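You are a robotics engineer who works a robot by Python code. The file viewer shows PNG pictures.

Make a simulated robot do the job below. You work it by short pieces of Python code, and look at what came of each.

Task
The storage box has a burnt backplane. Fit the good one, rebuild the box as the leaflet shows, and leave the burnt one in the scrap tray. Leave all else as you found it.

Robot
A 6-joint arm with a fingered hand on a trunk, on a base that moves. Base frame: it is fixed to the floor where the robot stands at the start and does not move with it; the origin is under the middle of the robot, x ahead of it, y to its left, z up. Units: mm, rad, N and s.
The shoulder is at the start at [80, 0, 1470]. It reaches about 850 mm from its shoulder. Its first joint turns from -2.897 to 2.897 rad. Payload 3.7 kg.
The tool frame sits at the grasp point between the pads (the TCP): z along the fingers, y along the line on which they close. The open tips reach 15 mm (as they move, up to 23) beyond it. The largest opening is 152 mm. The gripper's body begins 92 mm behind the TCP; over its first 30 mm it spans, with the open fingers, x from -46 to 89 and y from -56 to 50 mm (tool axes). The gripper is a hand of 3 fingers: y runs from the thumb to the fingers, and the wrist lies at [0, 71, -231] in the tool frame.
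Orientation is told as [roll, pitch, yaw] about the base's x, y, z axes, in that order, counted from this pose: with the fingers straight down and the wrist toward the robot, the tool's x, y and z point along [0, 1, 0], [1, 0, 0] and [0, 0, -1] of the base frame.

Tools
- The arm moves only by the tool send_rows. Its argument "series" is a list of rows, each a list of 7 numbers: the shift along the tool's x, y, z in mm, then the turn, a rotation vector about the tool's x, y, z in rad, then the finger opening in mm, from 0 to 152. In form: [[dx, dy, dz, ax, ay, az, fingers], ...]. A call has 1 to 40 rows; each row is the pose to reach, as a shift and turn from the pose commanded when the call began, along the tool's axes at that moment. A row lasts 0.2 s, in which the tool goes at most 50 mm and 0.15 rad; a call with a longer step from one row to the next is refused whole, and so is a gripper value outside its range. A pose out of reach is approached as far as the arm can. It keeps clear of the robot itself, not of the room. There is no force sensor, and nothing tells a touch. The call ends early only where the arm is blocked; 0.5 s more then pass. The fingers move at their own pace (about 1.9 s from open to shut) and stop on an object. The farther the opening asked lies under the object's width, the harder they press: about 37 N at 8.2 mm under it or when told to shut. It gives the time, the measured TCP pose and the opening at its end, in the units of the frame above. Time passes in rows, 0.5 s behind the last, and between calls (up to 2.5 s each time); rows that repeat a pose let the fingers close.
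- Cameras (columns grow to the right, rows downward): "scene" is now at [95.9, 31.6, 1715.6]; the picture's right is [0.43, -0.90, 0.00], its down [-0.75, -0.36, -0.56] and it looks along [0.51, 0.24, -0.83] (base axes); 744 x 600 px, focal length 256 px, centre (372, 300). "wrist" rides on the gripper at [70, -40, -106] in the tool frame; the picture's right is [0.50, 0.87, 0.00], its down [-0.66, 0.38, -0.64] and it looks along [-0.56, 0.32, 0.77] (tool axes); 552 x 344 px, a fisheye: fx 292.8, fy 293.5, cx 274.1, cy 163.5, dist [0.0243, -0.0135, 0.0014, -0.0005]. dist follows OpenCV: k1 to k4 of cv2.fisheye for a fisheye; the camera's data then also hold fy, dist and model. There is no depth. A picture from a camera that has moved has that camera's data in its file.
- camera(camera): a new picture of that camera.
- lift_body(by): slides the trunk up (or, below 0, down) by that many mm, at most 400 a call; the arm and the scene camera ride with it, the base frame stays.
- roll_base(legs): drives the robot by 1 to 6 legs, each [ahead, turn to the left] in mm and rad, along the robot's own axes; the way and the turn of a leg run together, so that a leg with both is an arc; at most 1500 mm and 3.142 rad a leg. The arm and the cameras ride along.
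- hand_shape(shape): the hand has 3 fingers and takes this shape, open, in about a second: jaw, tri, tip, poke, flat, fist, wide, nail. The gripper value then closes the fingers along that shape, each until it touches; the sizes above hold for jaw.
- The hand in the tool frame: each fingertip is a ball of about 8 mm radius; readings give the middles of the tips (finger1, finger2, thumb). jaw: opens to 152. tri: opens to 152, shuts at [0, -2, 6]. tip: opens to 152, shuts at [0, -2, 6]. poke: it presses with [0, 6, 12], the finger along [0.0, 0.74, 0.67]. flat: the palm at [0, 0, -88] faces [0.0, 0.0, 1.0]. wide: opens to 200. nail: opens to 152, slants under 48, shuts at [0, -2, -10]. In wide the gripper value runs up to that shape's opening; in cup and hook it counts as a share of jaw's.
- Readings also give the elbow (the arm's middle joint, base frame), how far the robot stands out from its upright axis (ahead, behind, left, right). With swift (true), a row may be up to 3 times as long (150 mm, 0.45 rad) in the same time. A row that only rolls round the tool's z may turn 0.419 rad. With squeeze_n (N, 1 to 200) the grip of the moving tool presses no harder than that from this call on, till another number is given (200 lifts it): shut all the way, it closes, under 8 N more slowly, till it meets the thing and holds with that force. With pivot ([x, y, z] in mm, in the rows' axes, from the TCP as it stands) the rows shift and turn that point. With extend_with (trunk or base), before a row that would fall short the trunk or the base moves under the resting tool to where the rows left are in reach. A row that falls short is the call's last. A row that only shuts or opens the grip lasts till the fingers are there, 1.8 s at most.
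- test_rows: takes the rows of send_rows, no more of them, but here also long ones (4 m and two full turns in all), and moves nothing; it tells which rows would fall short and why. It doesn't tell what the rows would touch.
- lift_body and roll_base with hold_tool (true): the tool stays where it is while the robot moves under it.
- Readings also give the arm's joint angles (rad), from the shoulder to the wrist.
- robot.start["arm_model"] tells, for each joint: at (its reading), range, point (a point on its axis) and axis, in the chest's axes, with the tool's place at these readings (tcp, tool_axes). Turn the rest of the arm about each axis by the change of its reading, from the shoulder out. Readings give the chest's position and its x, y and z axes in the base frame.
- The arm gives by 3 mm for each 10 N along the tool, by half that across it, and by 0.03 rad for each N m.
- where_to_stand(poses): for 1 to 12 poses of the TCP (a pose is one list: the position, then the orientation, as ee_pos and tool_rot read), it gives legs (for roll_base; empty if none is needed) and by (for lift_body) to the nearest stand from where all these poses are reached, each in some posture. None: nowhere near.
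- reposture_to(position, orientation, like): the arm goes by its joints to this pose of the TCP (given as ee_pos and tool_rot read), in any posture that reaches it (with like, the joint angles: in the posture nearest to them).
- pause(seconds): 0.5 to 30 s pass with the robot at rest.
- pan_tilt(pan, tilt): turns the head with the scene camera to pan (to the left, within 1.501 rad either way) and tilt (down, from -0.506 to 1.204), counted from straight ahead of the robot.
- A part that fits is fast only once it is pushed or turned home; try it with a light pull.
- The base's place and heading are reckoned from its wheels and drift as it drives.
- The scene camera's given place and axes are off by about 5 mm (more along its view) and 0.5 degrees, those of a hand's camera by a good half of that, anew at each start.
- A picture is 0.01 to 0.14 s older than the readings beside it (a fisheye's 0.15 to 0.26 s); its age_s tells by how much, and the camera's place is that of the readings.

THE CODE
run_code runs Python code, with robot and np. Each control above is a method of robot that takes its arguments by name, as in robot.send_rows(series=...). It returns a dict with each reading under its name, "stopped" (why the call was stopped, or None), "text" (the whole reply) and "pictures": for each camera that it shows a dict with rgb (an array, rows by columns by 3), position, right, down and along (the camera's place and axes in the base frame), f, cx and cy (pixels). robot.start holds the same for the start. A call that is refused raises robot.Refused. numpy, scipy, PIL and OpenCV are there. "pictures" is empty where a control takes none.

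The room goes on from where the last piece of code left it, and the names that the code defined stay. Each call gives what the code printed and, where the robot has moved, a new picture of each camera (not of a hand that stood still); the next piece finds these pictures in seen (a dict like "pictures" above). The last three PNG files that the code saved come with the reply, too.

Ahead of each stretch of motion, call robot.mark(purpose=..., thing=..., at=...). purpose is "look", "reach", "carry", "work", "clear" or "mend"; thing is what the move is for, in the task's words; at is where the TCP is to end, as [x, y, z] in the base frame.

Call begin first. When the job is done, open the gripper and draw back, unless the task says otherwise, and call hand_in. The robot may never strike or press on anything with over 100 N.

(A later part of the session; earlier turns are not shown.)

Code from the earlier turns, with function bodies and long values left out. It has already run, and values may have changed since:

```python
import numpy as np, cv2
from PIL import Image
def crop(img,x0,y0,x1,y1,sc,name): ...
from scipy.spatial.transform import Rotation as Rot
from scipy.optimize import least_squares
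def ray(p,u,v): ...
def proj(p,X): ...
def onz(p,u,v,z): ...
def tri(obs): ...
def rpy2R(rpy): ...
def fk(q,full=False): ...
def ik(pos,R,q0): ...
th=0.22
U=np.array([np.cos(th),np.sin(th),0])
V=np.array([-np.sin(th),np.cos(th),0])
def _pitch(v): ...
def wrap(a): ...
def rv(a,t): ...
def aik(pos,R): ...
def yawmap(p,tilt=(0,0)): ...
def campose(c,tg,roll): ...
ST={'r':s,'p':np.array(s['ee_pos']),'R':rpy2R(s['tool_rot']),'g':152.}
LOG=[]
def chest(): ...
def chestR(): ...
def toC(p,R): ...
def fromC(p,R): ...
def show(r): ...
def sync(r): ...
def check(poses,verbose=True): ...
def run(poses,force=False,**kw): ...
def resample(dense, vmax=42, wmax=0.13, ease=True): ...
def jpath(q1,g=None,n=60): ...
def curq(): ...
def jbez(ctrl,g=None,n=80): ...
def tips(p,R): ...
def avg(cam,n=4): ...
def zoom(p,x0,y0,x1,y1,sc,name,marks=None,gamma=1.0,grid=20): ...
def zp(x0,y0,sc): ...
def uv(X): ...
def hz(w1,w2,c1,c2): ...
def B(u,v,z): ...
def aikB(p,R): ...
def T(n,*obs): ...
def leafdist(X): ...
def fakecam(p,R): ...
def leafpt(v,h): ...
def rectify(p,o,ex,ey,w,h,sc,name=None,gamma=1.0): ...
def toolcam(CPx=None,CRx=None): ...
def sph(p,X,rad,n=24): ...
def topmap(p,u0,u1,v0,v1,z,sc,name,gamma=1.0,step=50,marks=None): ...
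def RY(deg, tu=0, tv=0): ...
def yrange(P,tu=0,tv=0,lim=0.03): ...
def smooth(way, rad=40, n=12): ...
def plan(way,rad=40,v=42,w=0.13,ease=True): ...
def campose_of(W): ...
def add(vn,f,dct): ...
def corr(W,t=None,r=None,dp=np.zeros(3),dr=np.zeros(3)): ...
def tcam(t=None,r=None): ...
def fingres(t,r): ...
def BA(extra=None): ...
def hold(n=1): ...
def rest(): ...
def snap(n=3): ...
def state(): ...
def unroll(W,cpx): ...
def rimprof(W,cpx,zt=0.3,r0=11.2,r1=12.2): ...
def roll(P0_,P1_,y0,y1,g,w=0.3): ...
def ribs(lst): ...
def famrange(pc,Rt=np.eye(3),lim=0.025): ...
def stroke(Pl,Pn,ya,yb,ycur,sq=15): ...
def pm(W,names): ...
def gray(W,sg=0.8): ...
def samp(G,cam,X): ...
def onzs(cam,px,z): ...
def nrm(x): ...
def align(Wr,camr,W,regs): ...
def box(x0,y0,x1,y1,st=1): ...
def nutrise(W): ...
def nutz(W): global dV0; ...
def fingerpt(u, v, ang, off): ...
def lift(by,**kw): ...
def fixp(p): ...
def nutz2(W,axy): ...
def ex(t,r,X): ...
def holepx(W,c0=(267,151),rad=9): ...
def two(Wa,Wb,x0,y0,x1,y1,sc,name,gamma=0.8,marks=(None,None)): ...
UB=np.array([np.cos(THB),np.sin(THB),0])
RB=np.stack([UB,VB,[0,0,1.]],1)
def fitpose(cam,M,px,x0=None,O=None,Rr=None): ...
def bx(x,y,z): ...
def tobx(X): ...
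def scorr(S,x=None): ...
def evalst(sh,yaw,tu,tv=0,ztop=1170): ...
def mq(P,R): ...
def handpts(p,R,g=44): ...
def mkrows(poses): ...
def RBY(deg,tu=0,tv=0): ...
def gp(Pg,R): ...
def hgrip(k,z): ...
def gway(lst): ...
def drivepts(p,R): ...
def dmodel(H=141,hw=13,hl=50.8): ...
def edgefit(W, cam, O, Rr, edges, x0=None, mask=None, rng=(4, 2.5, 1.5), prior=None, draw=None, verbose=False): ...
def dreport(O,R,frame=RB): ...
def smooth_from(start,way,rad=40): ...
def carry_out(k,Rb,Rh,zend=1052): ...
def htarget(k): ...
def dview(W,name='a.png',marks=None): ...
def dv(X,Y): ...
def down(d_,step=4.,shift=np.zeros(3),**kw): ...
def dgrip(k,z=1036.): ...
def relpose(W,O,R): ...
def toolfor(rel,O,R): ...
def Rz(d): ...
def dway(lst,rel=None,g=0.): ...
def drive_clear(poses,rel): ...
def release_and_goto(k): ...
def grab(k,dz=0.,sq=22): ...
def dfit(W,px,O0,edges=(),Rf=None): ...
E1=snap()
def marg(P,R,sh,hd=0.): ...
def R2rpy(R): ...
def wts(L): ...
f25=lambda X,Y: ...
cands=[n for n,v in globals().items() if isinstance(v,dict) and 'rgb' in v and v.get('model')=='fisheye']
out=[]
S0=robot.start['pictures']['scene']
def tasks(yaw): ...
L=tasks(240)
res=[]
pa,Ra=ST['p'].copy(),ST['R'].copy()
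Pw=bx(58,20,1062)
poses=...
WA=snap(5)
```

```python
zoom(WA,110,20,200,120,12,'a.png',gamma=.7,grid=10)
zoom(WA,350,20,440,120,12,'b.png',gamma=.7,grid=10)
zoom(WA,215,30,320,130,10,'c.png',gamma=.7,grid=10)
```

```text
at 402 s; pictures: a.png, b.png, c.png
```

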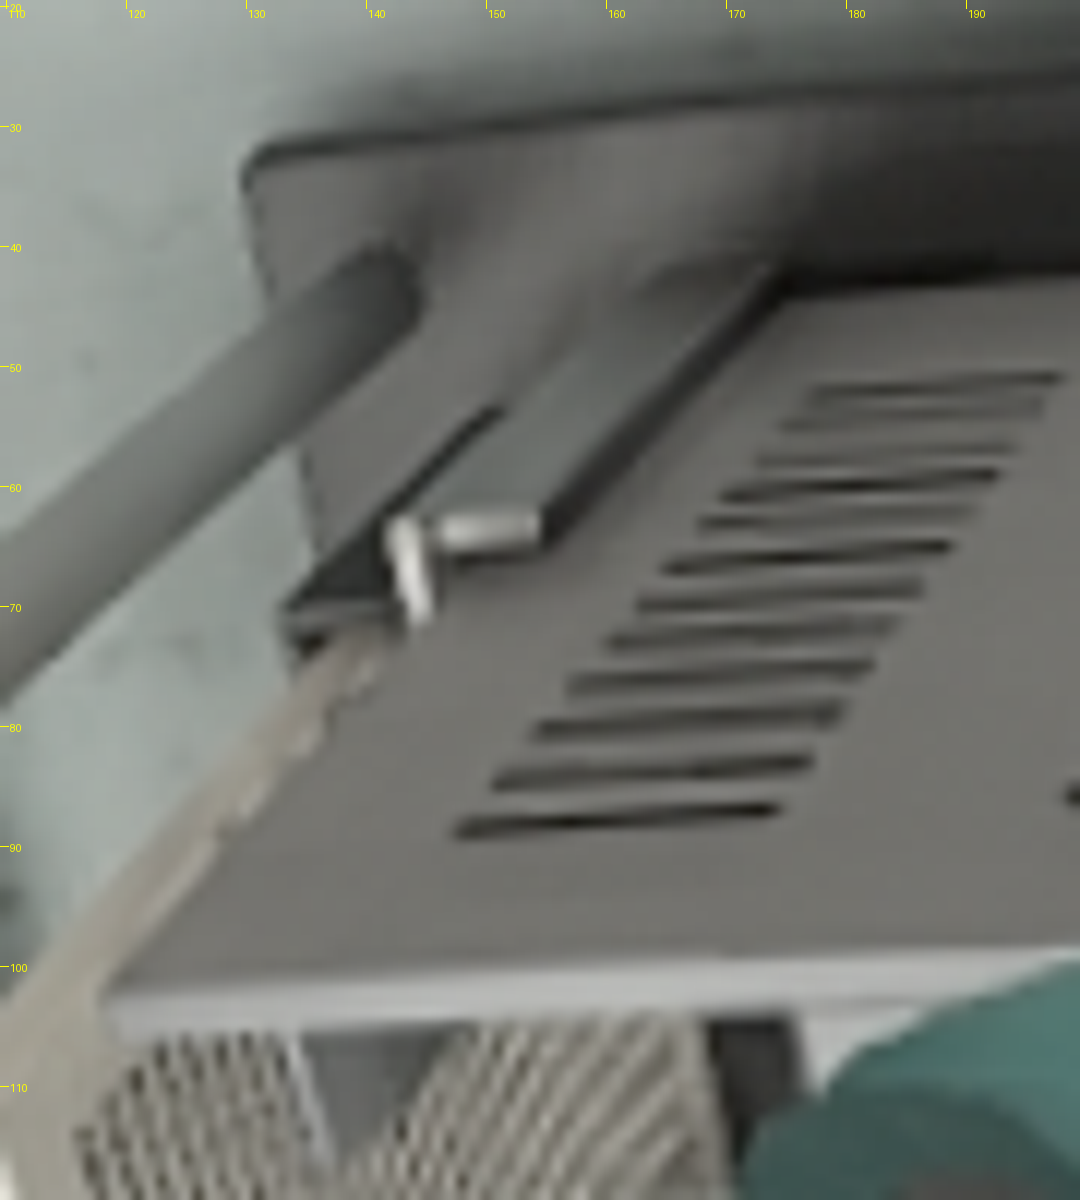

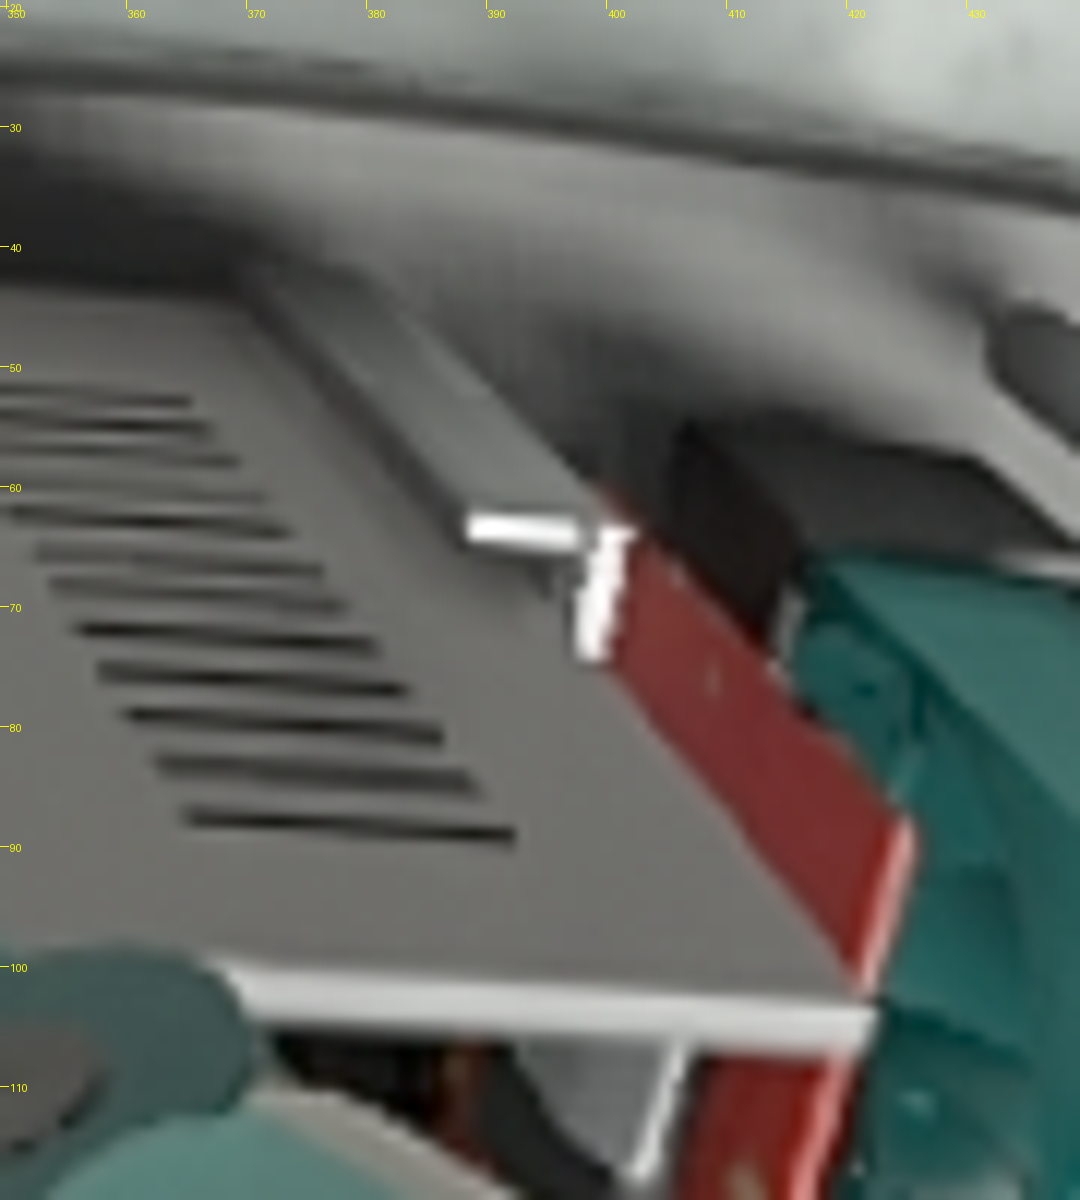

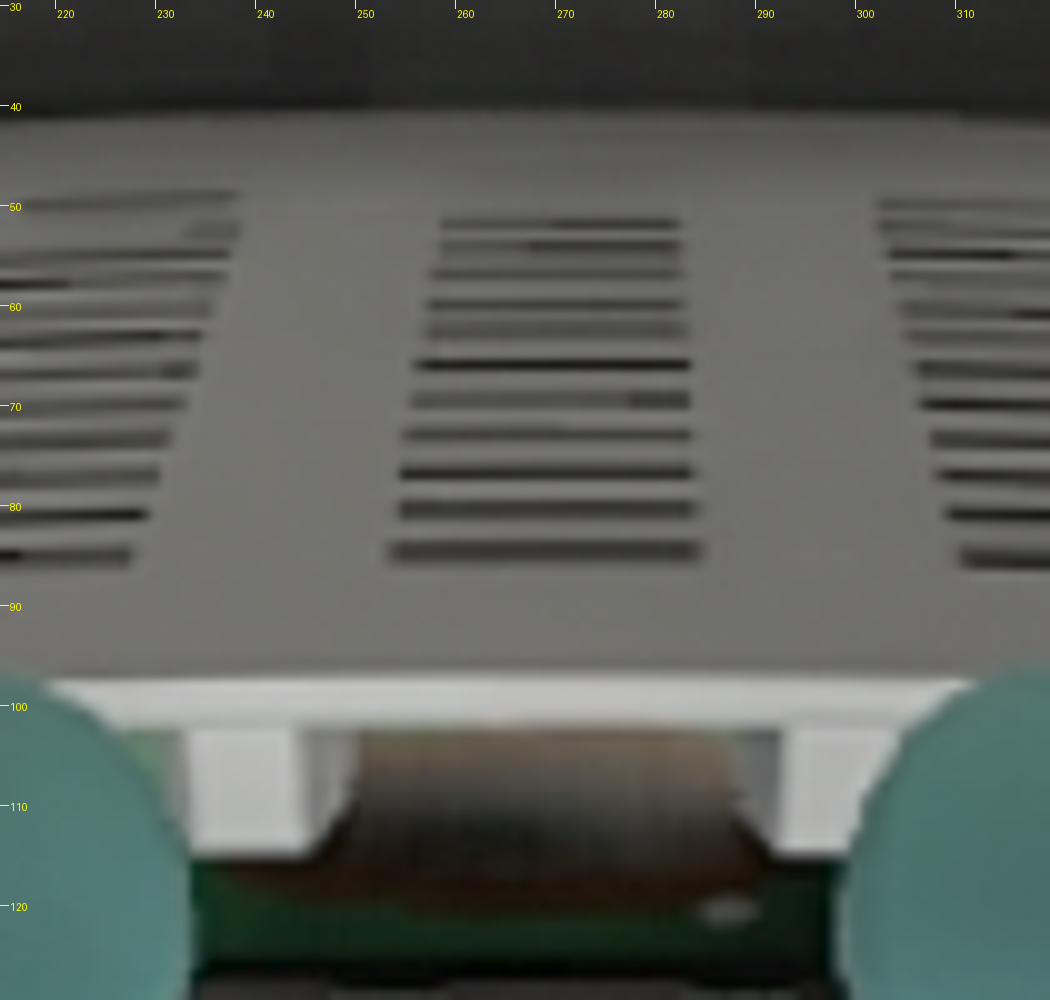

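```python
CA=corr(WA);za=zp(110,20,12);zb=zp(350,20,12);zc=zp(215,30,10)
def onx(C,u_,v_,x):
    d=ray(C,u_,v_);return C['position']+d*((bx(x,0,0)-C['position'])@UB)/(d@UB)
print('cam',tobx(CA['position']))
for z in (994,998,1002):
    print(z,'outer L',tobx(onz(CA,*za(103,997),z)),'inner L',tobx(onz(CA,*za(120,1040),z)),'outer R',tobx(onz(CA,*zb(880,1008),z)),'inner R',tobx(onz(CA,*zb(866,1052),z)),'mid',tobx(onz(CA,*zc(545,675),z)),tobx(onz(CA,*zc(545,722),z)))
print('ribs',[tobx(onz(CA,*zc(*q),998)) for q in ((185,735),(300,735),(305,855),(785,735),(775,855))])
for x in (54,55,56):
    print(x,'bottom mid',tobx(onx(CA,*zc(545,110),x)),'bottomL',tobx(onx(CA,*za(790,297),x)),'bottomR',tobx(onx(CA,*zb(235,297),x)))
for x in (56,57,58,59): print(x,'post',tobx(onx(CA,*za(540,512),x)),tobx(onx(CA,*za(390,515),x)),tobx(onx(CA,*zb(468,512),x)),tobx(onx(CA,*zb(637,528),x)),'foot',tobx(onx(CA,*za(780,258),x)),tobx(onx(CA,*zb(235,258),x)))
print('plate corner',tobx(onz(CA,*za(245,160),863)),'tall post foot',tobx(onz(CA,*za(385,290),863)))
print('stud',proj(CA,[bx(60,-162,1048),bx(60,162,1039)]))
```

```text
cam [ 143.4   17.2 1165.7]
994 outer L [ 54.  130.6 994. ] inner L [ 51.  130.3 994. ] outer R [ 54.  -87.6 994. ] inner R [ 51.  -87.5 994. ] mid [ 54.3  21.5 994. ] [ 50.8  21.5 994. ]
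998 outer L [ 56.1 128.  998. ] inner L [ 53.2 127.7 998. ] outer R [ 56.1 -85.2 998. ] inner R [ 53.1 -85.1 998. ] mid [ 56.4  21.4 998. ] [ 53.   21.4 998. ]
1002 outer L [  58.2  125.3 1002. ] inner L [  55.3  125.1 1002. ] outer R [  58.2  -82.7 1002. ] inner R [  55.3  -82.7 1002. ] mid [  58.5   21.3 1002. ] [  55.1   21.3 1002. ]
ribs [array([ 52.2,  44.9, 998. ]), array([ 52.1,  37.3, 998. ]), array([ 43. ,  37.5, 998. ]), array([ 52.2,   5.9, 998. ]), array([ 43.1,   6.2, 998. ])]
54 bottom mid [ 54.   24.3 863.1] bottomL [ 54.  126.1 862.4] bottomR [ 54.  -83.8 860.9]
55 bottom mid [ 55.   24.2 866.5] bottomL [ 55.  124.9 865.8] bottomR [ 55.  -82.7 864.3]
56 bottom mid [ 56.   24.1 869.9] bottomL [ 56.  123.6 869.2] bottomR [ 56.  -81.5 867.7]
56 post [ 56.  127.9 921.4] [ 56.  141.9 918.8] [ 56.  -85.4 920.1] [ 56.  -99.8 919.9] foot [ 56.  128.8 856. ] [ 56.  -85.3 854.8]
57 post [ 57.  126.6 924.2] [ 57.  140.5 921.6] [ 57.  -84.3 922.9] [ 57.  -98.5 922.7] foot [ 57.  127.5 859.6] [ 57.  -84.1 858.4]
58 post [ 58.  125.3 927. ] [ 58.  139.1 924.4] [ 58.  -83.1 925.7] [ 58.  -97.2 925.5] foot [ 58.  126.3 863.1] [ 58.  -82.9 861.9]
59 post [ 59.  124.1 929.8] [ 59.  137.6 927.2] [ 59.  -81.9 928.5] [ 59.  -95.8 928.4] foot [ 59.  125.  866.6] [ 59.  -81.8 865.5]
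plate corner [ 73.2 177.8 863. ] tall post foot [ 58.8 165.9 863. ]
stud [[539.99  146.152]
 [ 49.516 133.212]]
at 402 s; pictures: none, as the robot has not moved
```

```python
GF={'R':np.eye(3),'t':np.zeros(3)}
def fixpic(p):
    p=dict(p);p['position']=GF['R']@np.array(p['position'])+GF['t']
    for k_ in ('right','down','along'): p[k_]=GF['R']@np.array(p[k_])
    return p
def fixr(r):
    r=dict(r)
    for k_ in ('ee_pos','chest position','elbow'):
        if k_ in r: r[k_]=list(GF['R']@np.array(r[k_])+GF['t'])
    if 'tool_rot' in r: r['tool_rot']=R2rpy(GF['R']@rpy2R(r['tool_rot']))
    if 'chest axes' in r: r['chest axes']=[list(GF['R']@np.array(a_)) for a_ in r['chest axes']]
    if r.get('pictures'): r['pictures']={k_:fixpic(v_) for k_,v_ in r['pictures'].items()}
    return r
def show(r): print({k_:(np.round(r[k_],3).tolist() if k_!='stopped' else r[k_]) for k_ in ('stopped','t','finger_gap','joint angles','robot x, y, heading')},'chest z',round(r['chest position'][2],1))
def run(poses,force=False,**kw):
    if not check(poses) and not force: raise Exception('path not feasible')
    for i in range(0,len(poses),40):
        ch=poses[i:i+40]
        r=fixr(robot.send_rows(series=mkrows(ch),**kw)); ST['r']=r; LOG.append(r)
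        if r['stopped']:
            print(r['text']); sync(r); ST['g']=ch[-1][2]; return r
        ST['p'],ST['R'],ST['g']=ch[-1][0].copy(),ch[-1][1].copy(),ch[-1][2]
    show(r); print('meas-cmd uv',uv(np.array(r['ee_pos'])-ST['p']),Rot.from_matrix(rpy2R(r['tool_rot'])@ST['R'].T).as_rotvec().round(3))
    return r
def rest():
    r=fixr(robot.pause(seconds=0.5));ST['r']=r;return r
def lift(by,**kw):
    z0=ST['r']['chest position'][2]
    r=fixr(robot.lift_body(by=by,**kw));ST['r']=r
    if not kw.get('hold_tool'): ST['p']=ST['p']+[0,0,by]
    print('lift',r['stopped'],round(r['chest position'][2]-z0,1),r['trunk travel left (down, up)']);return r
def avg(cam,n=4):
    ps=[robot.camera(camera=cam)['pictures'][cam] for _ in range(n)]
    p=fixpic(ps[-1]);p['rgb']=np.mean([x['rgb'].astype(float) for x in ps],0).round().astype(np.uint8);return p
def basepose():
    x,y,h=ST['r']['robot x, y, heading'];c=GF['R']@np.array([x,y,0])+GF['t'];h+=Rot.from_matrix(GF['R']).as_rotvec()[2]
    print('base',uv(c),'heading tf',round(np.degrees(h-th),1),'shoulder',uv(c+80*np.array([np.cos(h),np.sin(h),0])));return c,h
robot.mark(purpose='reach',thing='rear side wall',at=[float(x) for x in bx(58,20,988)])
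r=fixr(robot.roll_base(legs=[[152,0.34]],hold_tool=True));ST['r']=r;print(r['text'])
rest();state();basepose()
WB=snap(5)
Image.fromarray((255*(WB['rgb']/255.)**.7).astype(np.uint8)).resize((1380,860),Image.BICUBIC).save('a.png')
```

```text
t: 406.1
ee_pos: [745.6, 137.6, 1061.6]
tool_rot: [0.0, 0.005, -1.873]
finger_gap: 35.2
shape: jaw
fingertips: [[22.3, 12.0, 5.8], [-23.5, 12.4, 6.0], [-0.5, -27.0, 6.2]]
joint angles: [0.276, 0.093, 0.0, 2.213, 0.698, -1.916, 2.314]
elbow: [508.1, 56.0, 1143.8]
trunk travel left (down, up): [-839.0, 1.0]
robot x, y, heading: [363.4, 23.2, 0.341]
stands out: [506.0, 268.0, 304.0, 304.0]
chest position: [365.0, 24.0, 1479.4]
chest axes: [[0.9433, 0.3321, 0.0001], [-0.3321, 0.9433, 0.0], [-0.0001, 0.0, 1.0]]
head pan, tilt: [0.449, 0.976]
tcp [ 757.8  -28.7 1061.6] cmd [ 757.7  -29.9 1062. ] rot err [ 0.005 -0.002  0.004] gap 35.2 [[22.3, 12.0, 5.8], [-23.5, 12.4, 6.0], [-0.5, -27.0, 6.2]]
base [359.7 -56.7   0. ] heading tf 6.8 shoulder [439.1 -47.2   0. ]
at 407 s; pictures: scene, wrist, a.png
```

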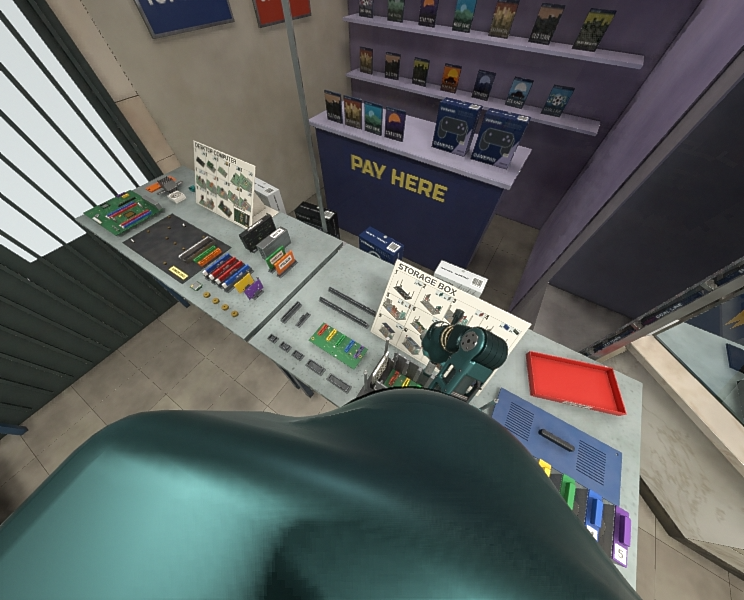

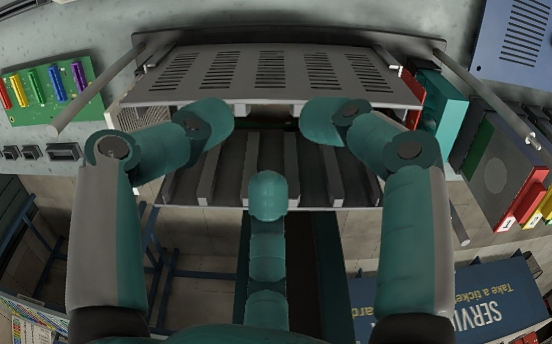

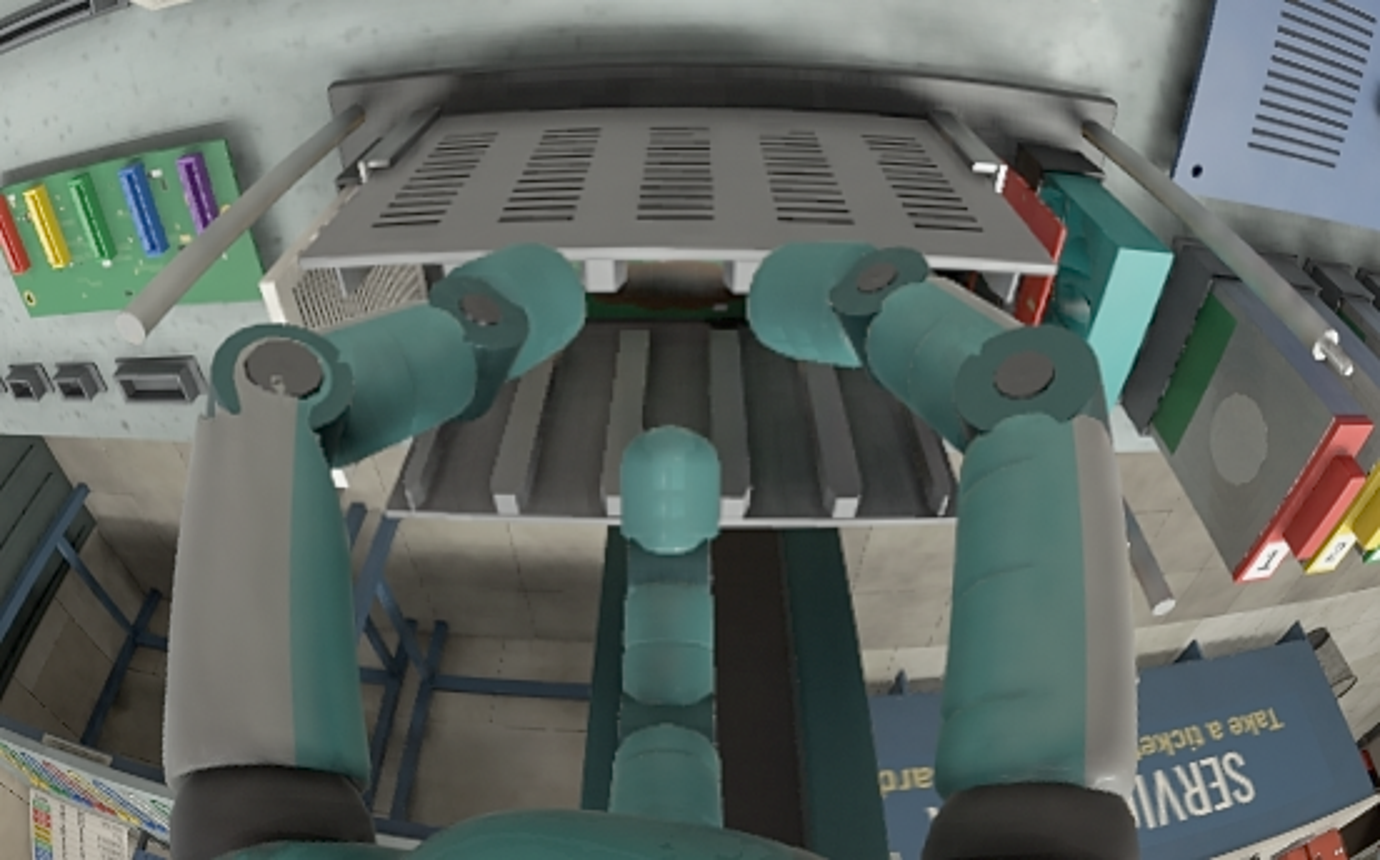

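```python
def match(Ca,Cb,X,half=14,srch=8,sc=3):
    g=lambda C,h:cv2.cvtColor(rectify(C,X+U*h+V*h,-V,-U,2*h,2*h,sc),cv2.COLOR_RGB2GRAY).astype(np.float32)
    a=g(Ca,half);b=g(Cb,half+srch);m=cv2.matchTemplate(b,a,cv2.TM_CCOEFF_NORMED);_,mx,_,(i,j)=cv2.minMaxLoc(m)
    if not(0<i<m.shape[1]-1 and 0<j<m.shape[0]-1): return None,0
    di=(m[j,i-1]-m[j,i+1])/(2*(m[j,i-1]-2*m[j,i]+m[j,i+1]));dj=(m[j-1,i]-m[j+1,i])/(2*(m[j-1,i]-2*m[j,i]+m[j+1,i]))
    return X-V*((i+di)/sc-srch)-U*((j+dj)/sc-srch),mx
def register(Ca,Cb,pts,thr=.8,**kw):
    A=[];Bq=[]
    for X in pts:
        Y,s_=match(Ca,Cb,X,**kw)
        print(uv(X),None if Y is None else uv(Y-X)[:2],round(s_,2))
        if Y is not None and s_>thr: A.append(X);Bq.append(Y)
    A=np.array(A);Bq=np.array(Bq);c=Bq.mean(0)
    f=lambda x:((Bq-c)@Rz(x[2]).T+c+[x[0],x[1],0]-A)[:,:2].ravel()
    so=least_squares(f,np.zeros(3),loss='soft_l1',f_scale=.5);x=so.x
    print('correction at',uv(c),'uv',uv(np.r_[x[:2],0])[:2],'deg',x[2].round(2),'rms',np.sqrt(np.mean(so.fun**2)).round(2))
    return Rz(x[2]),c+[x[0],x[1],0]-Rz(x[2])@c
def applyG(Rg,tg):
    GF['R']=Rg@GF['R'];GF['t']=Rg@GF['t']+tg
    ST['p']=Rg@ST['p']+tg;ST['R']=Rg@ST['R'];r=dict(ST['r'])
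    for k_ in ('ee_pos','chest position'): r[k_]=list(Rg@np.array(r[k_])+tg)
    r['tool_rot']=R2rpy(Rg@rpy2R(r['tool_rot']));ST['r']=r
def chestR(): return GF['R']@Rot.from_euler('z',ST['r']['robot x, y, heading'][2]).as_matrix()
CB=corr(WB)
pts=[B(735,205,878),B(735,245,878),B(735,285,878),B(735,325,878),bx(57,130,925),bx(57,-88,925),bx(54,128,994),bx(54,-86,994),bx(73,178,863),bx(73,-178,863),bx(50,40,994),bx(50,2,994),bx(-46,80,994),bx(-46,-40,994),B(752,-272,875),bx(60,162,1039)]
Gc=register(CA,CB,pts,half=12,srch=6)
```

```text
[735. 205. 878.] [ 1.3 -0.7] 0.96
[735. 245. 878.] [ 1.4 -0.8] 0.97
[735. 285. 878.] [-5.7 -0.9] 0.98
[735. 325. 878.] [-1.9 -1.1] 0.98
[757.1  80.1 925. ] [-1.5 -0.6] 0.97
[ 756.2 -137.9  925. ] [-2.6 -1.3] 0.96
[754.1  78.1 994. ] [-1.5 -0.3] 0.94
[ 753.2 -135.9  994. ] [-2.3 -1.2] 0.99
[773.4 128.  863. ] [-1.1 -1. ] 1.0
[ 771.8 -228.   863. ] [-2.8 -1.6] 0.98
[749.7  -9.9 994. ] [-1.7 -0.6] 0.99
[749.6 -47.9 994. ] [-1.9 -0.2] 0.97
[653.9  30.6 994. ] [-2.2 -0. ] 0.99
[653.4 -89.4 994. ] [-3.  -0.8] 0.96
[ 752. -272.  875.] [-2.9 -1.9] 0.99
[ 760.3  112.1 1039. ] [-1.4 -0.1] 0.98
correction at [737.2  34.7 935.4] uv [1.8 0.8] deg 0.21 rms 1.14
at 407 s; pictures: none, as the robot has not moved
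```

```python
Gc=register(CA,CB,pts[4:],half=12,srch=6);applyG(*Gc);state()
Rw=RBY(240);Pg=bx(57,20.5,986)
poses=plan([(Pg,Rw,34.)],v=16)
run(poses);rest();state()
WC=snap(4)
zoom(WC,170,60,370,230,6,'a.png',gamma=.7)
```

```text
[757.1  80.1 925. ] [-1.5 -0.6] 0.97
[ 756.2 -137.9  925. ] [-2.6 -1.3] 0.96
[754.1  78.1 994. ] [-1.5 -0.3] 0.94
[ 753.2 -135.9  994. ] [-2.3 -1.2] 0.99
[773.4 128.  863. ] [-1.1 -1. ] 1.0
[ 771.8 -228.   863. ] [-2.8 -1.6] 0.98
[749.7  -9.9 994. ] [-1.7 -0.6] 0.99
[749.6 -47.9 994. ] [-1.9 -0.2] 0.97
[653.9  30.6 994. ] [-2.2 -0. ] 0.99
[653.4 -89.4 994. ] [-3.  -0.8] 0.96
[ 752. -272.  875.] [-2.9 -1.9] 0.99
[ 760.3  112.1 1039. ] [-1.4 -0.1] 0.98
correction at [738.3 -41.8 954.5] uv [2.  0.8] deg 0.24 rms 0.44
tcp [ 759.8  -27.8 1061.6] cmd [ 759.6  -29.  1062. ] rot err [ 0.005 -0.001  0.004] gap 35.2 [[22.3, 12.0, 5.8], [-23.5, 12.4, 6.0], [-0.5, -27.0, 6.2]]
rows 7 margin 0.104 max dq 0.05 bad [] q end [ 0.28 -0.02  0.    2.02  0.65 -1.68  2.13]
{'stopped': None, 't': 408.3, 'finger_gap': 33.7, 'joint angles': [0.274, -0.016, 0.0, 2.019, 0.653, -1.681, 2.122], 'robot x, y, heading': [363.4, 23.2, 0.341]} chest z 1479.4
meas-cmd uv [ 2.2  1.7 -1.1] [0.005 0.    0.01 ]
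tcp [759.  -27.8 985.4] cmd [756.7 -29.4 986. ] rot err [ 0.005 -0.001  0.008] gap 33.7 [[21.9, 13.1, 6.1], [-23.5, 12.4, 6.0], [-0.6, -25.8, 5.4]]
at 409 s; pictures: scene, wrist, a.png
```

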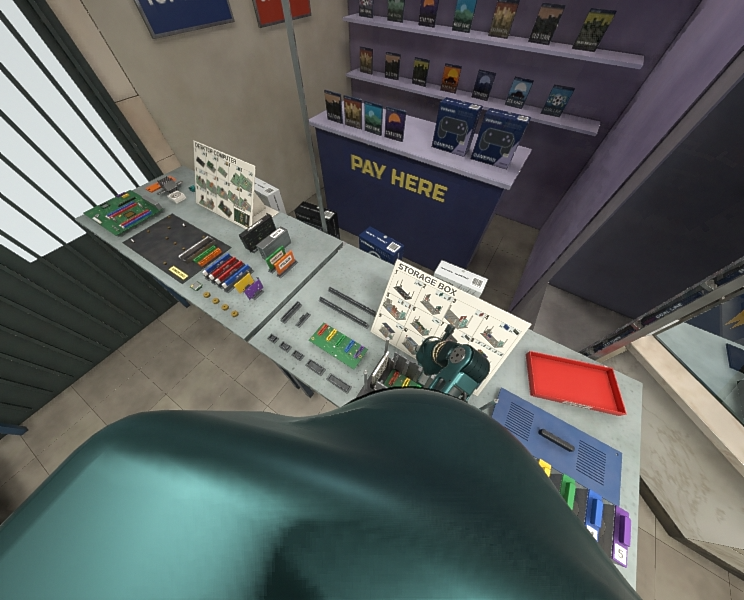

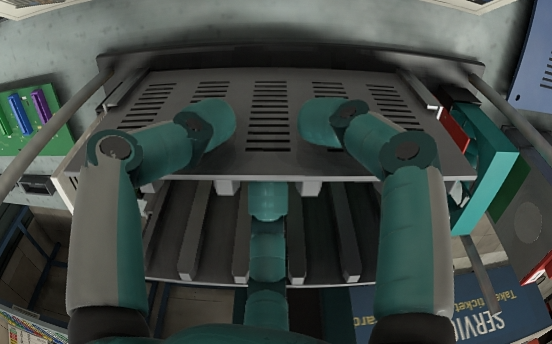

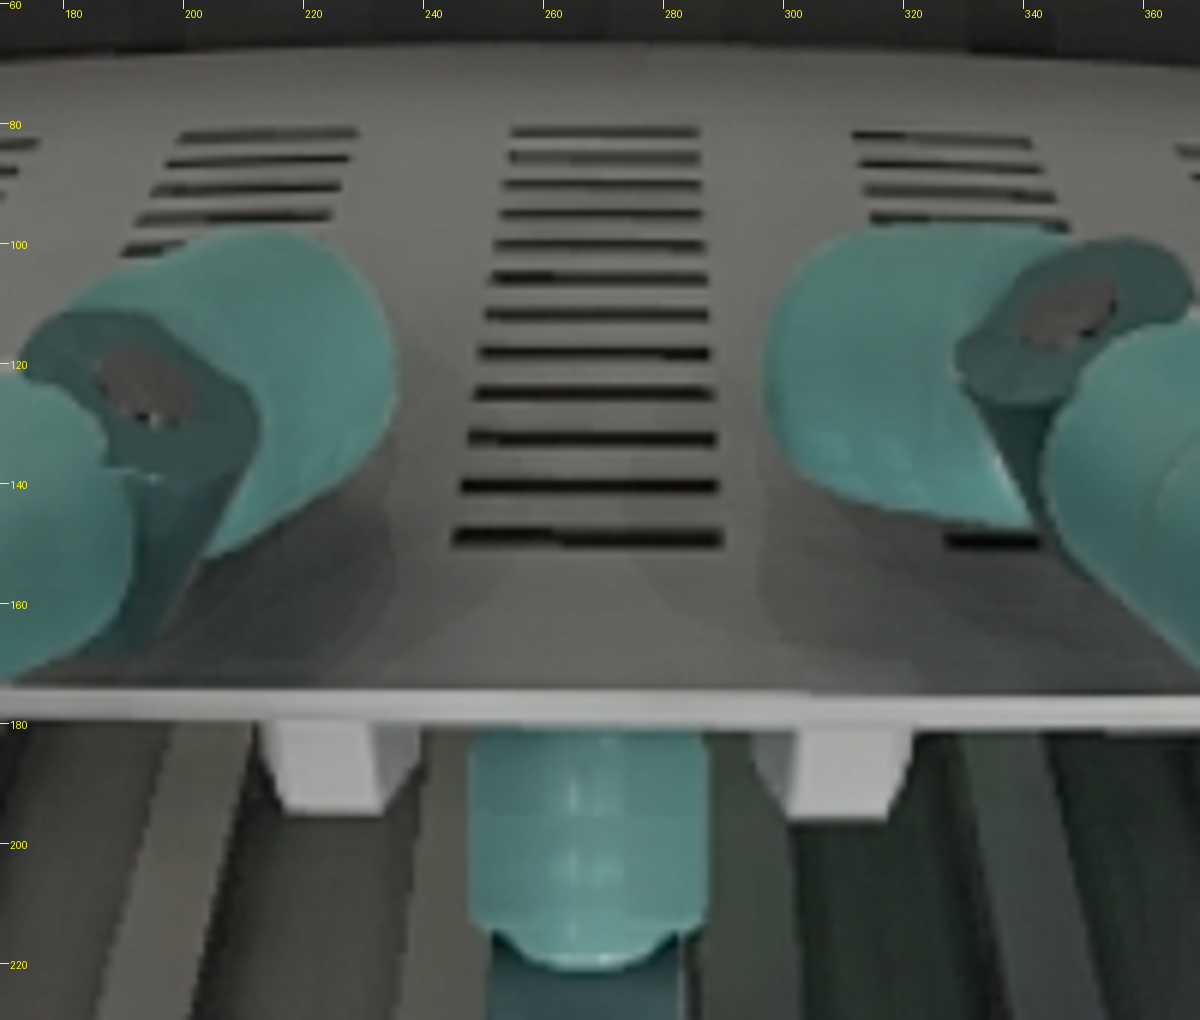

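```python
CC=corr(WC);zz=zp(170,60,6)
print([tobx(onz(CC,*zz(*q),994)) for q in ((585,690),(585,726),(330,770),(848,772))],tobx(np.array(ST['r']['ee_pos'])))
Xo,e=tri([(CA,*zc(245,790)),(CC,*zz(330,768))]);print(tobx(Xo),e)
Xo,e=tri([(CA,*zc(388,552)),(CC,*zz(452,537))]);print(tobx(Xo),e)
Xo,e=tri([(CA,*zc(703,552)),(CC,*zz(723,539))]);print(tobx(Xo),e)
Pg=bx(56,20,986)
run([(Pg,Rw,20.),(Pg,Rw,8.),(Pg,Rw,0.),(Pg,Rw,0.)],squeeze_n=20);state()
robot.mark(purpose='work',thing='rear side wall',at=[float(x) for x in Pg+[0,0,14]])
run([(Pg+[0,0,d_],Rw,0.) for d_ in (2,4,7,10,14)],squeeze_n=20);rest();state()
WD=snap(4)
Image.fromarray((255*(WD['rgb']/255.)**.7).astype(np.uint8)).resize((1380,860),Image.BICUBIC).save('a.png')
```

```text
[array([ 54.2,  21.5, 994. ]), array([ 50.6,  21.5, 994. ]), array([ 45.5,  41.5, 994. ]), array([ 45.9,   1.2, 994. ])] [ 59.3  22.1 985.4]
[ 45.6  41.6 993.9] [0.2, 0.3]
[ 55.3  32.8 976.9] [0.1, 0.2]
[ 55.3  10.7 976.9] [0.0, 0.0]
rows 4 margin 0.323 max dq 0.01 bad [] q end [ 0.28 -0.02  0.    2.03  0.65 -1.68  2.13]
{'stopped': None, 't': 410.7, 'finger_gap': 13.4, 'joint angles': [0.278, -0.019, 0.0, 2.021, 0.653, -1.682, 2.121], 'robot x, y, heading': [363.4, 23.2, 0.341]} chest z 1479.4
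meas-cmd uv [ 2.   1.5 -1.5] [0.005 0.    0.008]
tcp [757.6 -28.3 984.5] cmd [755.7 -29.9 986. ] rot err [0.005 0.    0.008] gap 13.4 [[6.2, 3.4, 2.2], [-9.8, 6.7, 4.4], [-0.7, -8.4, 3.1]]
rows 5 margin 0.279 max dq 0.01 bad [] q end [ 0.28 -0.01  0.    2.07  0.65 -1.73  2.16]
{'stopped': None, 't': 412.1, 'finger_gap': 13.2, 'joint angles': [0.279, -0.007, 0.0, 2.066, 0.658, -1.726, 2.152], 'robot x, y, heading': [363.5, 23.2, 0.341]} chest z 1478.3
meas-cmd uv [ 0.1  1.1 -1.8] [ 0.005 -0.001  0.01 ]
tcp [755.8 -28.8 998.1] cmd [ 755.7  -29.9 1000. ] rot err [ 0.005 -0.001  0.01 ] gap 13.2 [[6.2, 3.4, 2.2], [-9.8, 6.7, 4.4], [-0.6, -7.2, 2.3]]
at 413 s; pictures: scene, wrist, a.png
```

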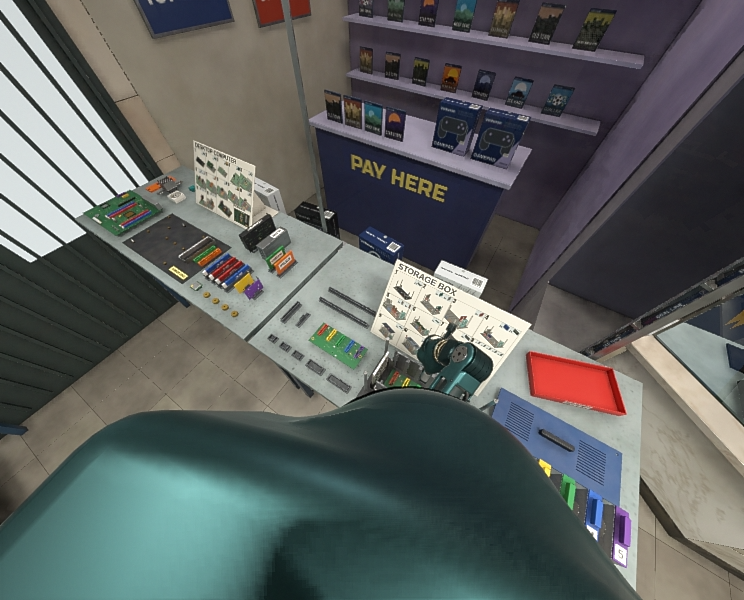

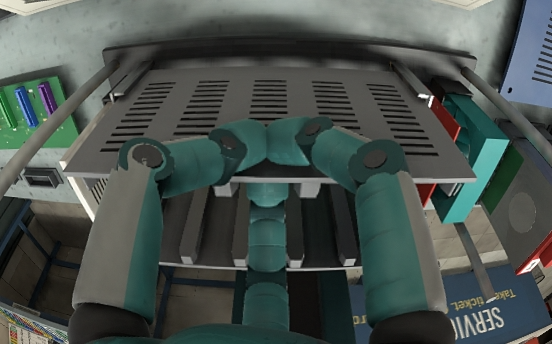

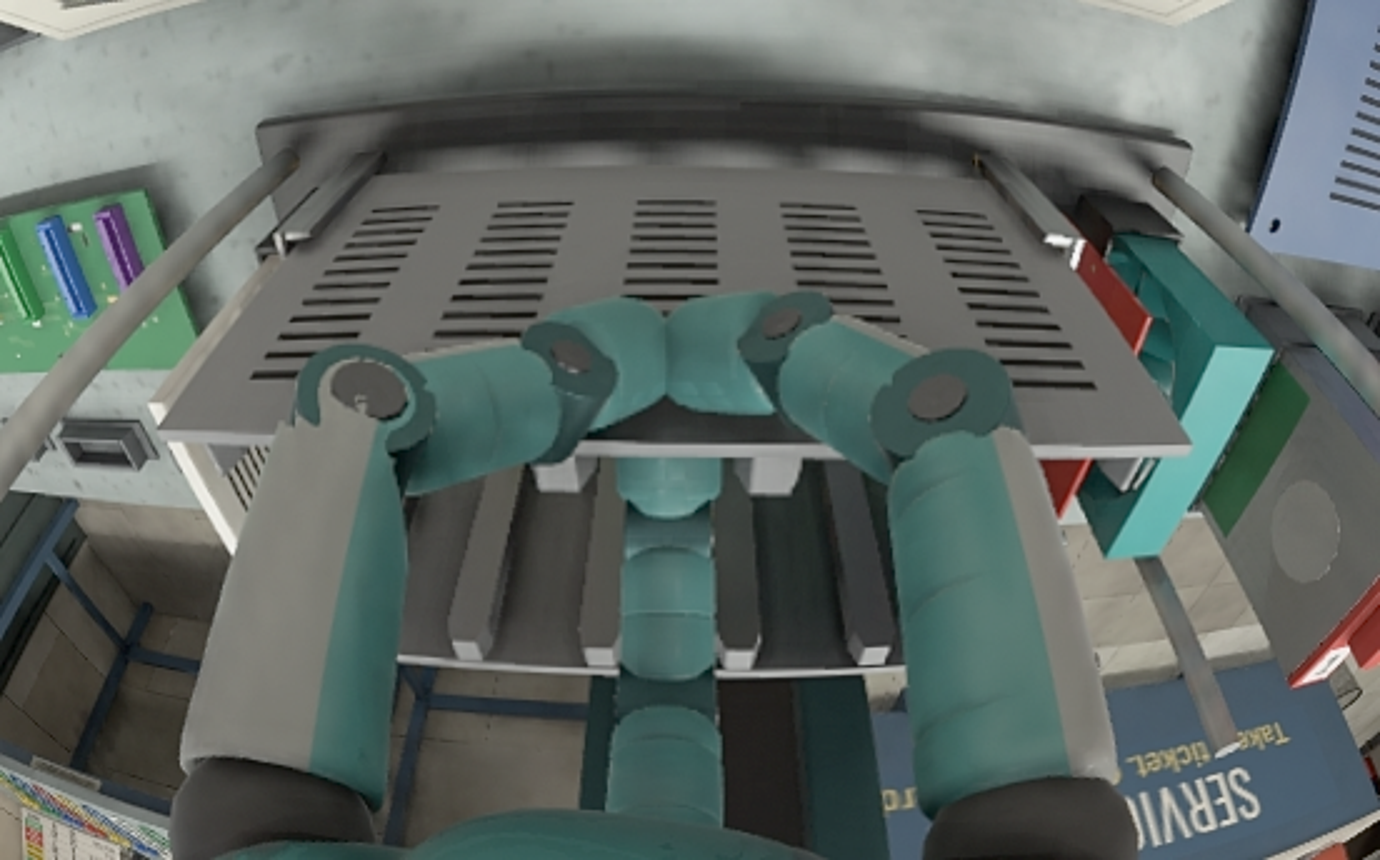

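```python
robot.mark(purpose='carry',thing='rear side wall',at=[float(x) for x in B(904,346,984)])
run(plan([(Pg+[0,0,76],Rw,0.)],v=14),squeeze_n=20);rest();state()
def wview(W,name='a.png',marks=None,g=.7):
    ims=[]
    for (x0,y0) in ((125,50),(355,50),(45,150),(440,150)):
        zoom(W,x0,y0,x0+64,y0+50,11,name,gamma=g,grid=10,marks=marks);ims.append(np.array(Image.open(name)))
    Image.fromarray(np.vstack([np.hstack(ims[:2]),np.hstack(ims[2:])])).save(name)
def wv(X,Y):
    i=int(X>=704)+2*int(Y>=550);x0,y0=((125,50),(355,50),(45,150),(440,150))[i]
    return zp(x0,y0,11)(X%704,Y%550)
WE=snap(5);wview(WE)
```

```text
rows 7 margin 0.08 max dq 0.04 bad [] q end [ 0.28  0.08  0.    2.24  0.69 -1.93  2.32]
{'stopped': None, 't': 414.6, 'finger_gap': 13.0, 'joint angles': [0.279, 0.082, 0.0, 2.225, 0.7, -1.92, 2.313], 'robot x, y, heading': [363.4, 23.2, 0.341]} chest z 1478.3
meas-cmd uv [ 2.   1.3 -0.9] [ 0.005 -0.001  0.008]
tcp [ 757.8  -28.7 1061.1] cmd [ 755.7  -29.9 1062. ] rot err [ 0.005 -0.001  0.008] gap 13.0 [[5.8, 3.5, 1.7], [-9.8, 6.7, 4.4], [-0.6, -7.2, 2.3]]
at 415 s; pictures: scene, wrist, a.png
```

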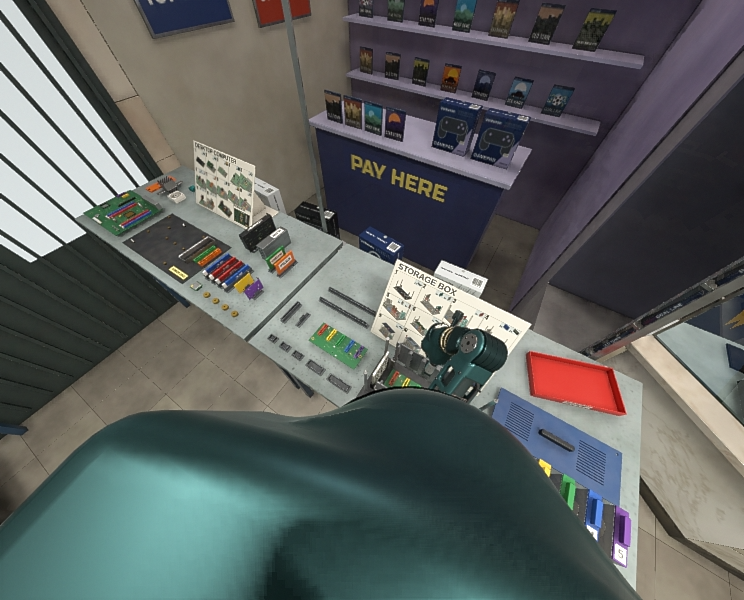

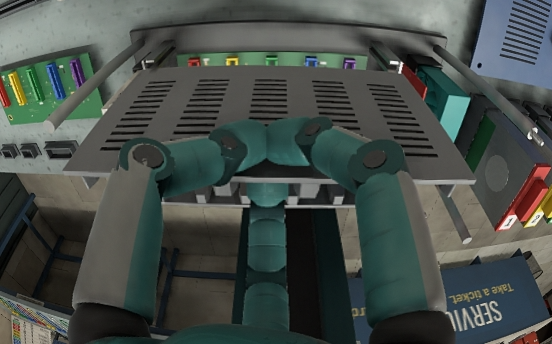

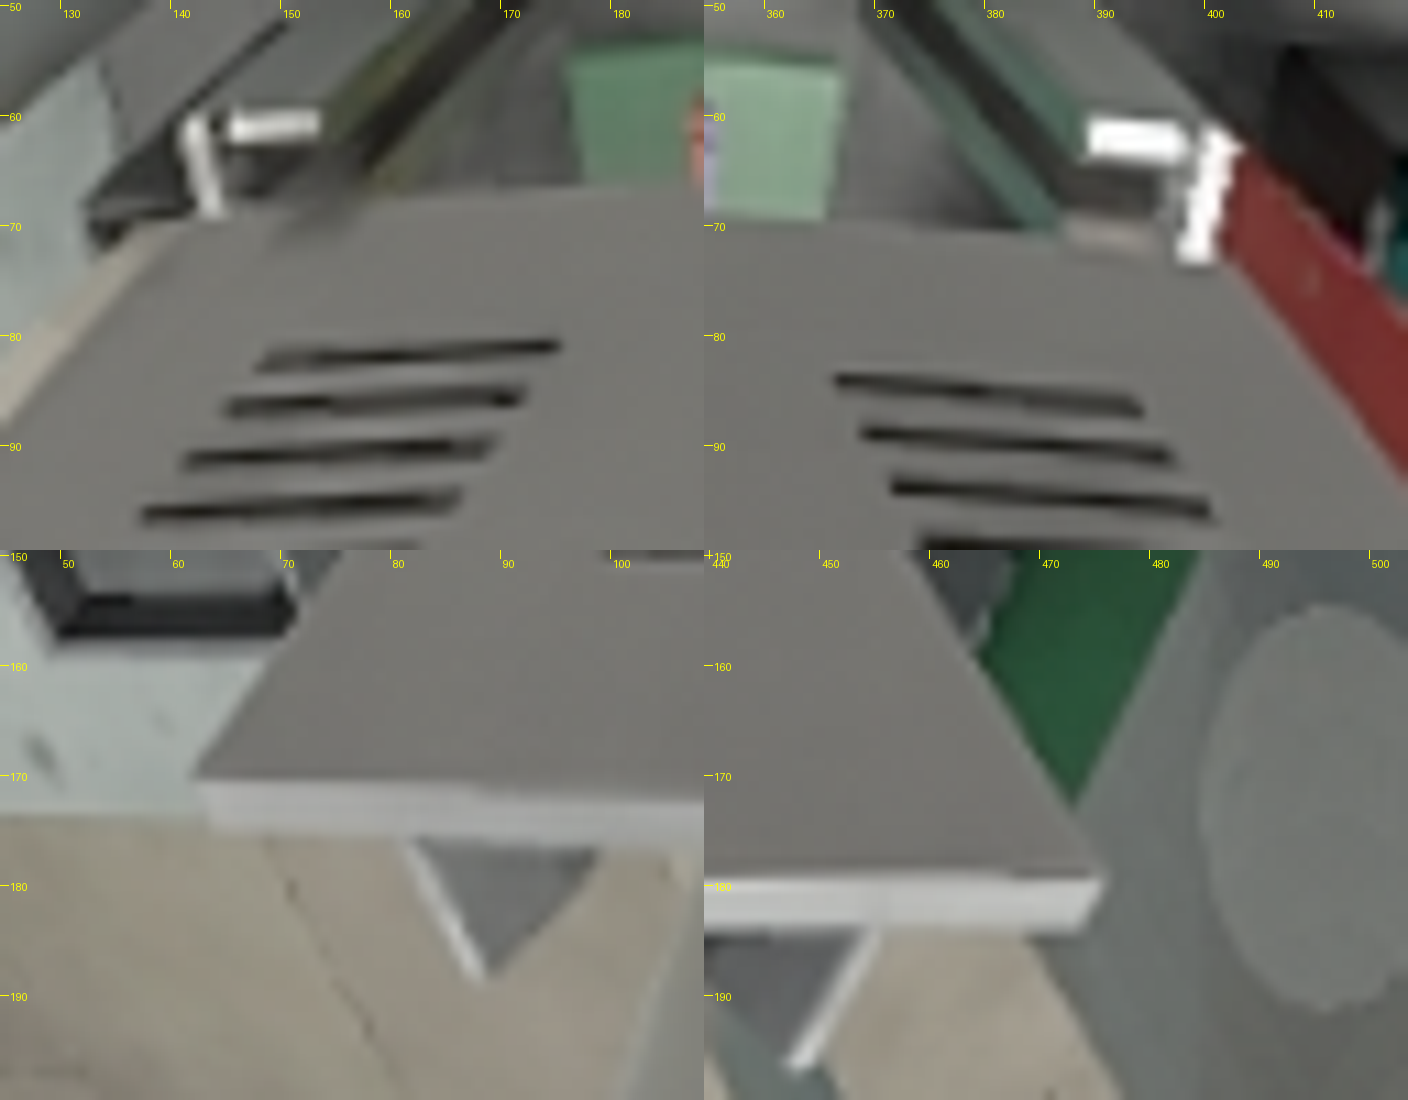

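```python
WMOD=np.array([[0,109,0],[0,-109,0],[0,109,-131],[0,-109,-131.]])
def mfit(W,MOD,px,O0,edges=(),Rf=None,wt=1.):
    C=corr(W);Rf=RB if Rf is None else Rf
    def res(x):
        Rm=Rot.from_rotvec(x[3:6]/100).as_matrix();tr=lambda M:O0+(x[:3]+M@Rm.T)@Rf.T
        out=list((proj(C,tr(MOD[list(px)]))-np.array(list(px.values()))).ravel()) if px else []
        for (i,j),pq in edges:
            a,b=tr(MOD[[i,j]]);n=np.cross(a-C['position'],b-C['position']);n/=np.linalg.norm(n);out.append(ray(C,*pq)@n*293*wt)
        return np.array(out)
    so=least_squares(res,np.zeros(6));x=so.x
    return O0+Rf@x[:3],Rf@Rot.from_rotvec(x[3:]/100).as_matrix(),so.fun
def wrep(O,R):
    print('top',uv(O),tobx(O),'rot(box) deg',np.degrees(Rot.from_matrix(RB.T@R).as_rotvec()).round(2),'BL',uv(O+R@WMOD[2]),tobx(O+R@WMOD[2]),'BR',uv(O+R@WMOD[3]),tobx(O+R@WMOD[3]))
def wfit(W,px,O0,edges=()):
    O,R,f=mfit(W,WMOD,px,O0,edges);wrep(O,R);print('res',np.abs(f).max().round(2),np.sqrt(np.mean(f**2)).round(2));return O,R
eb=lambda L:[((2,3),wv(*q)) for q in L];el=lambda L:[((0,2),wv(*q)) for q in L];er=lambda L:[((1,3),wv(*q)) for q in L]
O,R=wfit(WE,{0:wv(193,779),1:wv(1106,878)},bx(54,20,1070),eb([(400,197),(640,186),(760,217),(1000,233)])+el([(10,425),(130,270),(335,555),(245,705)])+er([(1235,275),(1400,480),(915,570),(1065,795)]))
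wview(WE,marks=proj(corr(WE),O+WMOD@R.T))
CE=corr(WE)
print('post tops',[tobx(onz(CE,*wv(*q),925)) for q in ((318,122),(232,128),(195,120),(212,215),(1090,135),(1183,142),(1222,135),(1195,262),(1070,232),(1150,240))])
print('board corners',[tobx(onz(CE,*wv(*q),872)) for q in ((565,57),(842,66))])
```

```text
top [ 753.1  -29.4 1071.1] [  53.4   20.4 1071.1] rot(box) deg [-0.4  -1.04 -0.53] BL [756.9  78.6 939.3] [ 56.8 128.5 939.3] BR [ 753.9 -139.4  940.9] [ 54.8 -89.5 940.9]
res 1.81 0.79
post tops [array([ 57.6, 125.7, 925. ]), array([ 57.7, 133.5, 925. ]), array([ 58.8, 136.8, 925. ]), array([ 50.2, 137. , 925. ]), array([ 57.9, -85.1, 925. ]), array([ 58.1, -93.4, 925. ]), array([ 59.1, -96.8, 925. ]), array([ 47.6, -96.8, 925. ]), array([ 49.2, -85. , 925. ]), array([ 49.2, -92.3, 925. ])]
board corners [array([ 44.2, 122.4, 872. ]), array([ 44.5, -80.6, 872. ])]
at 415 s; pictures: a.png
```

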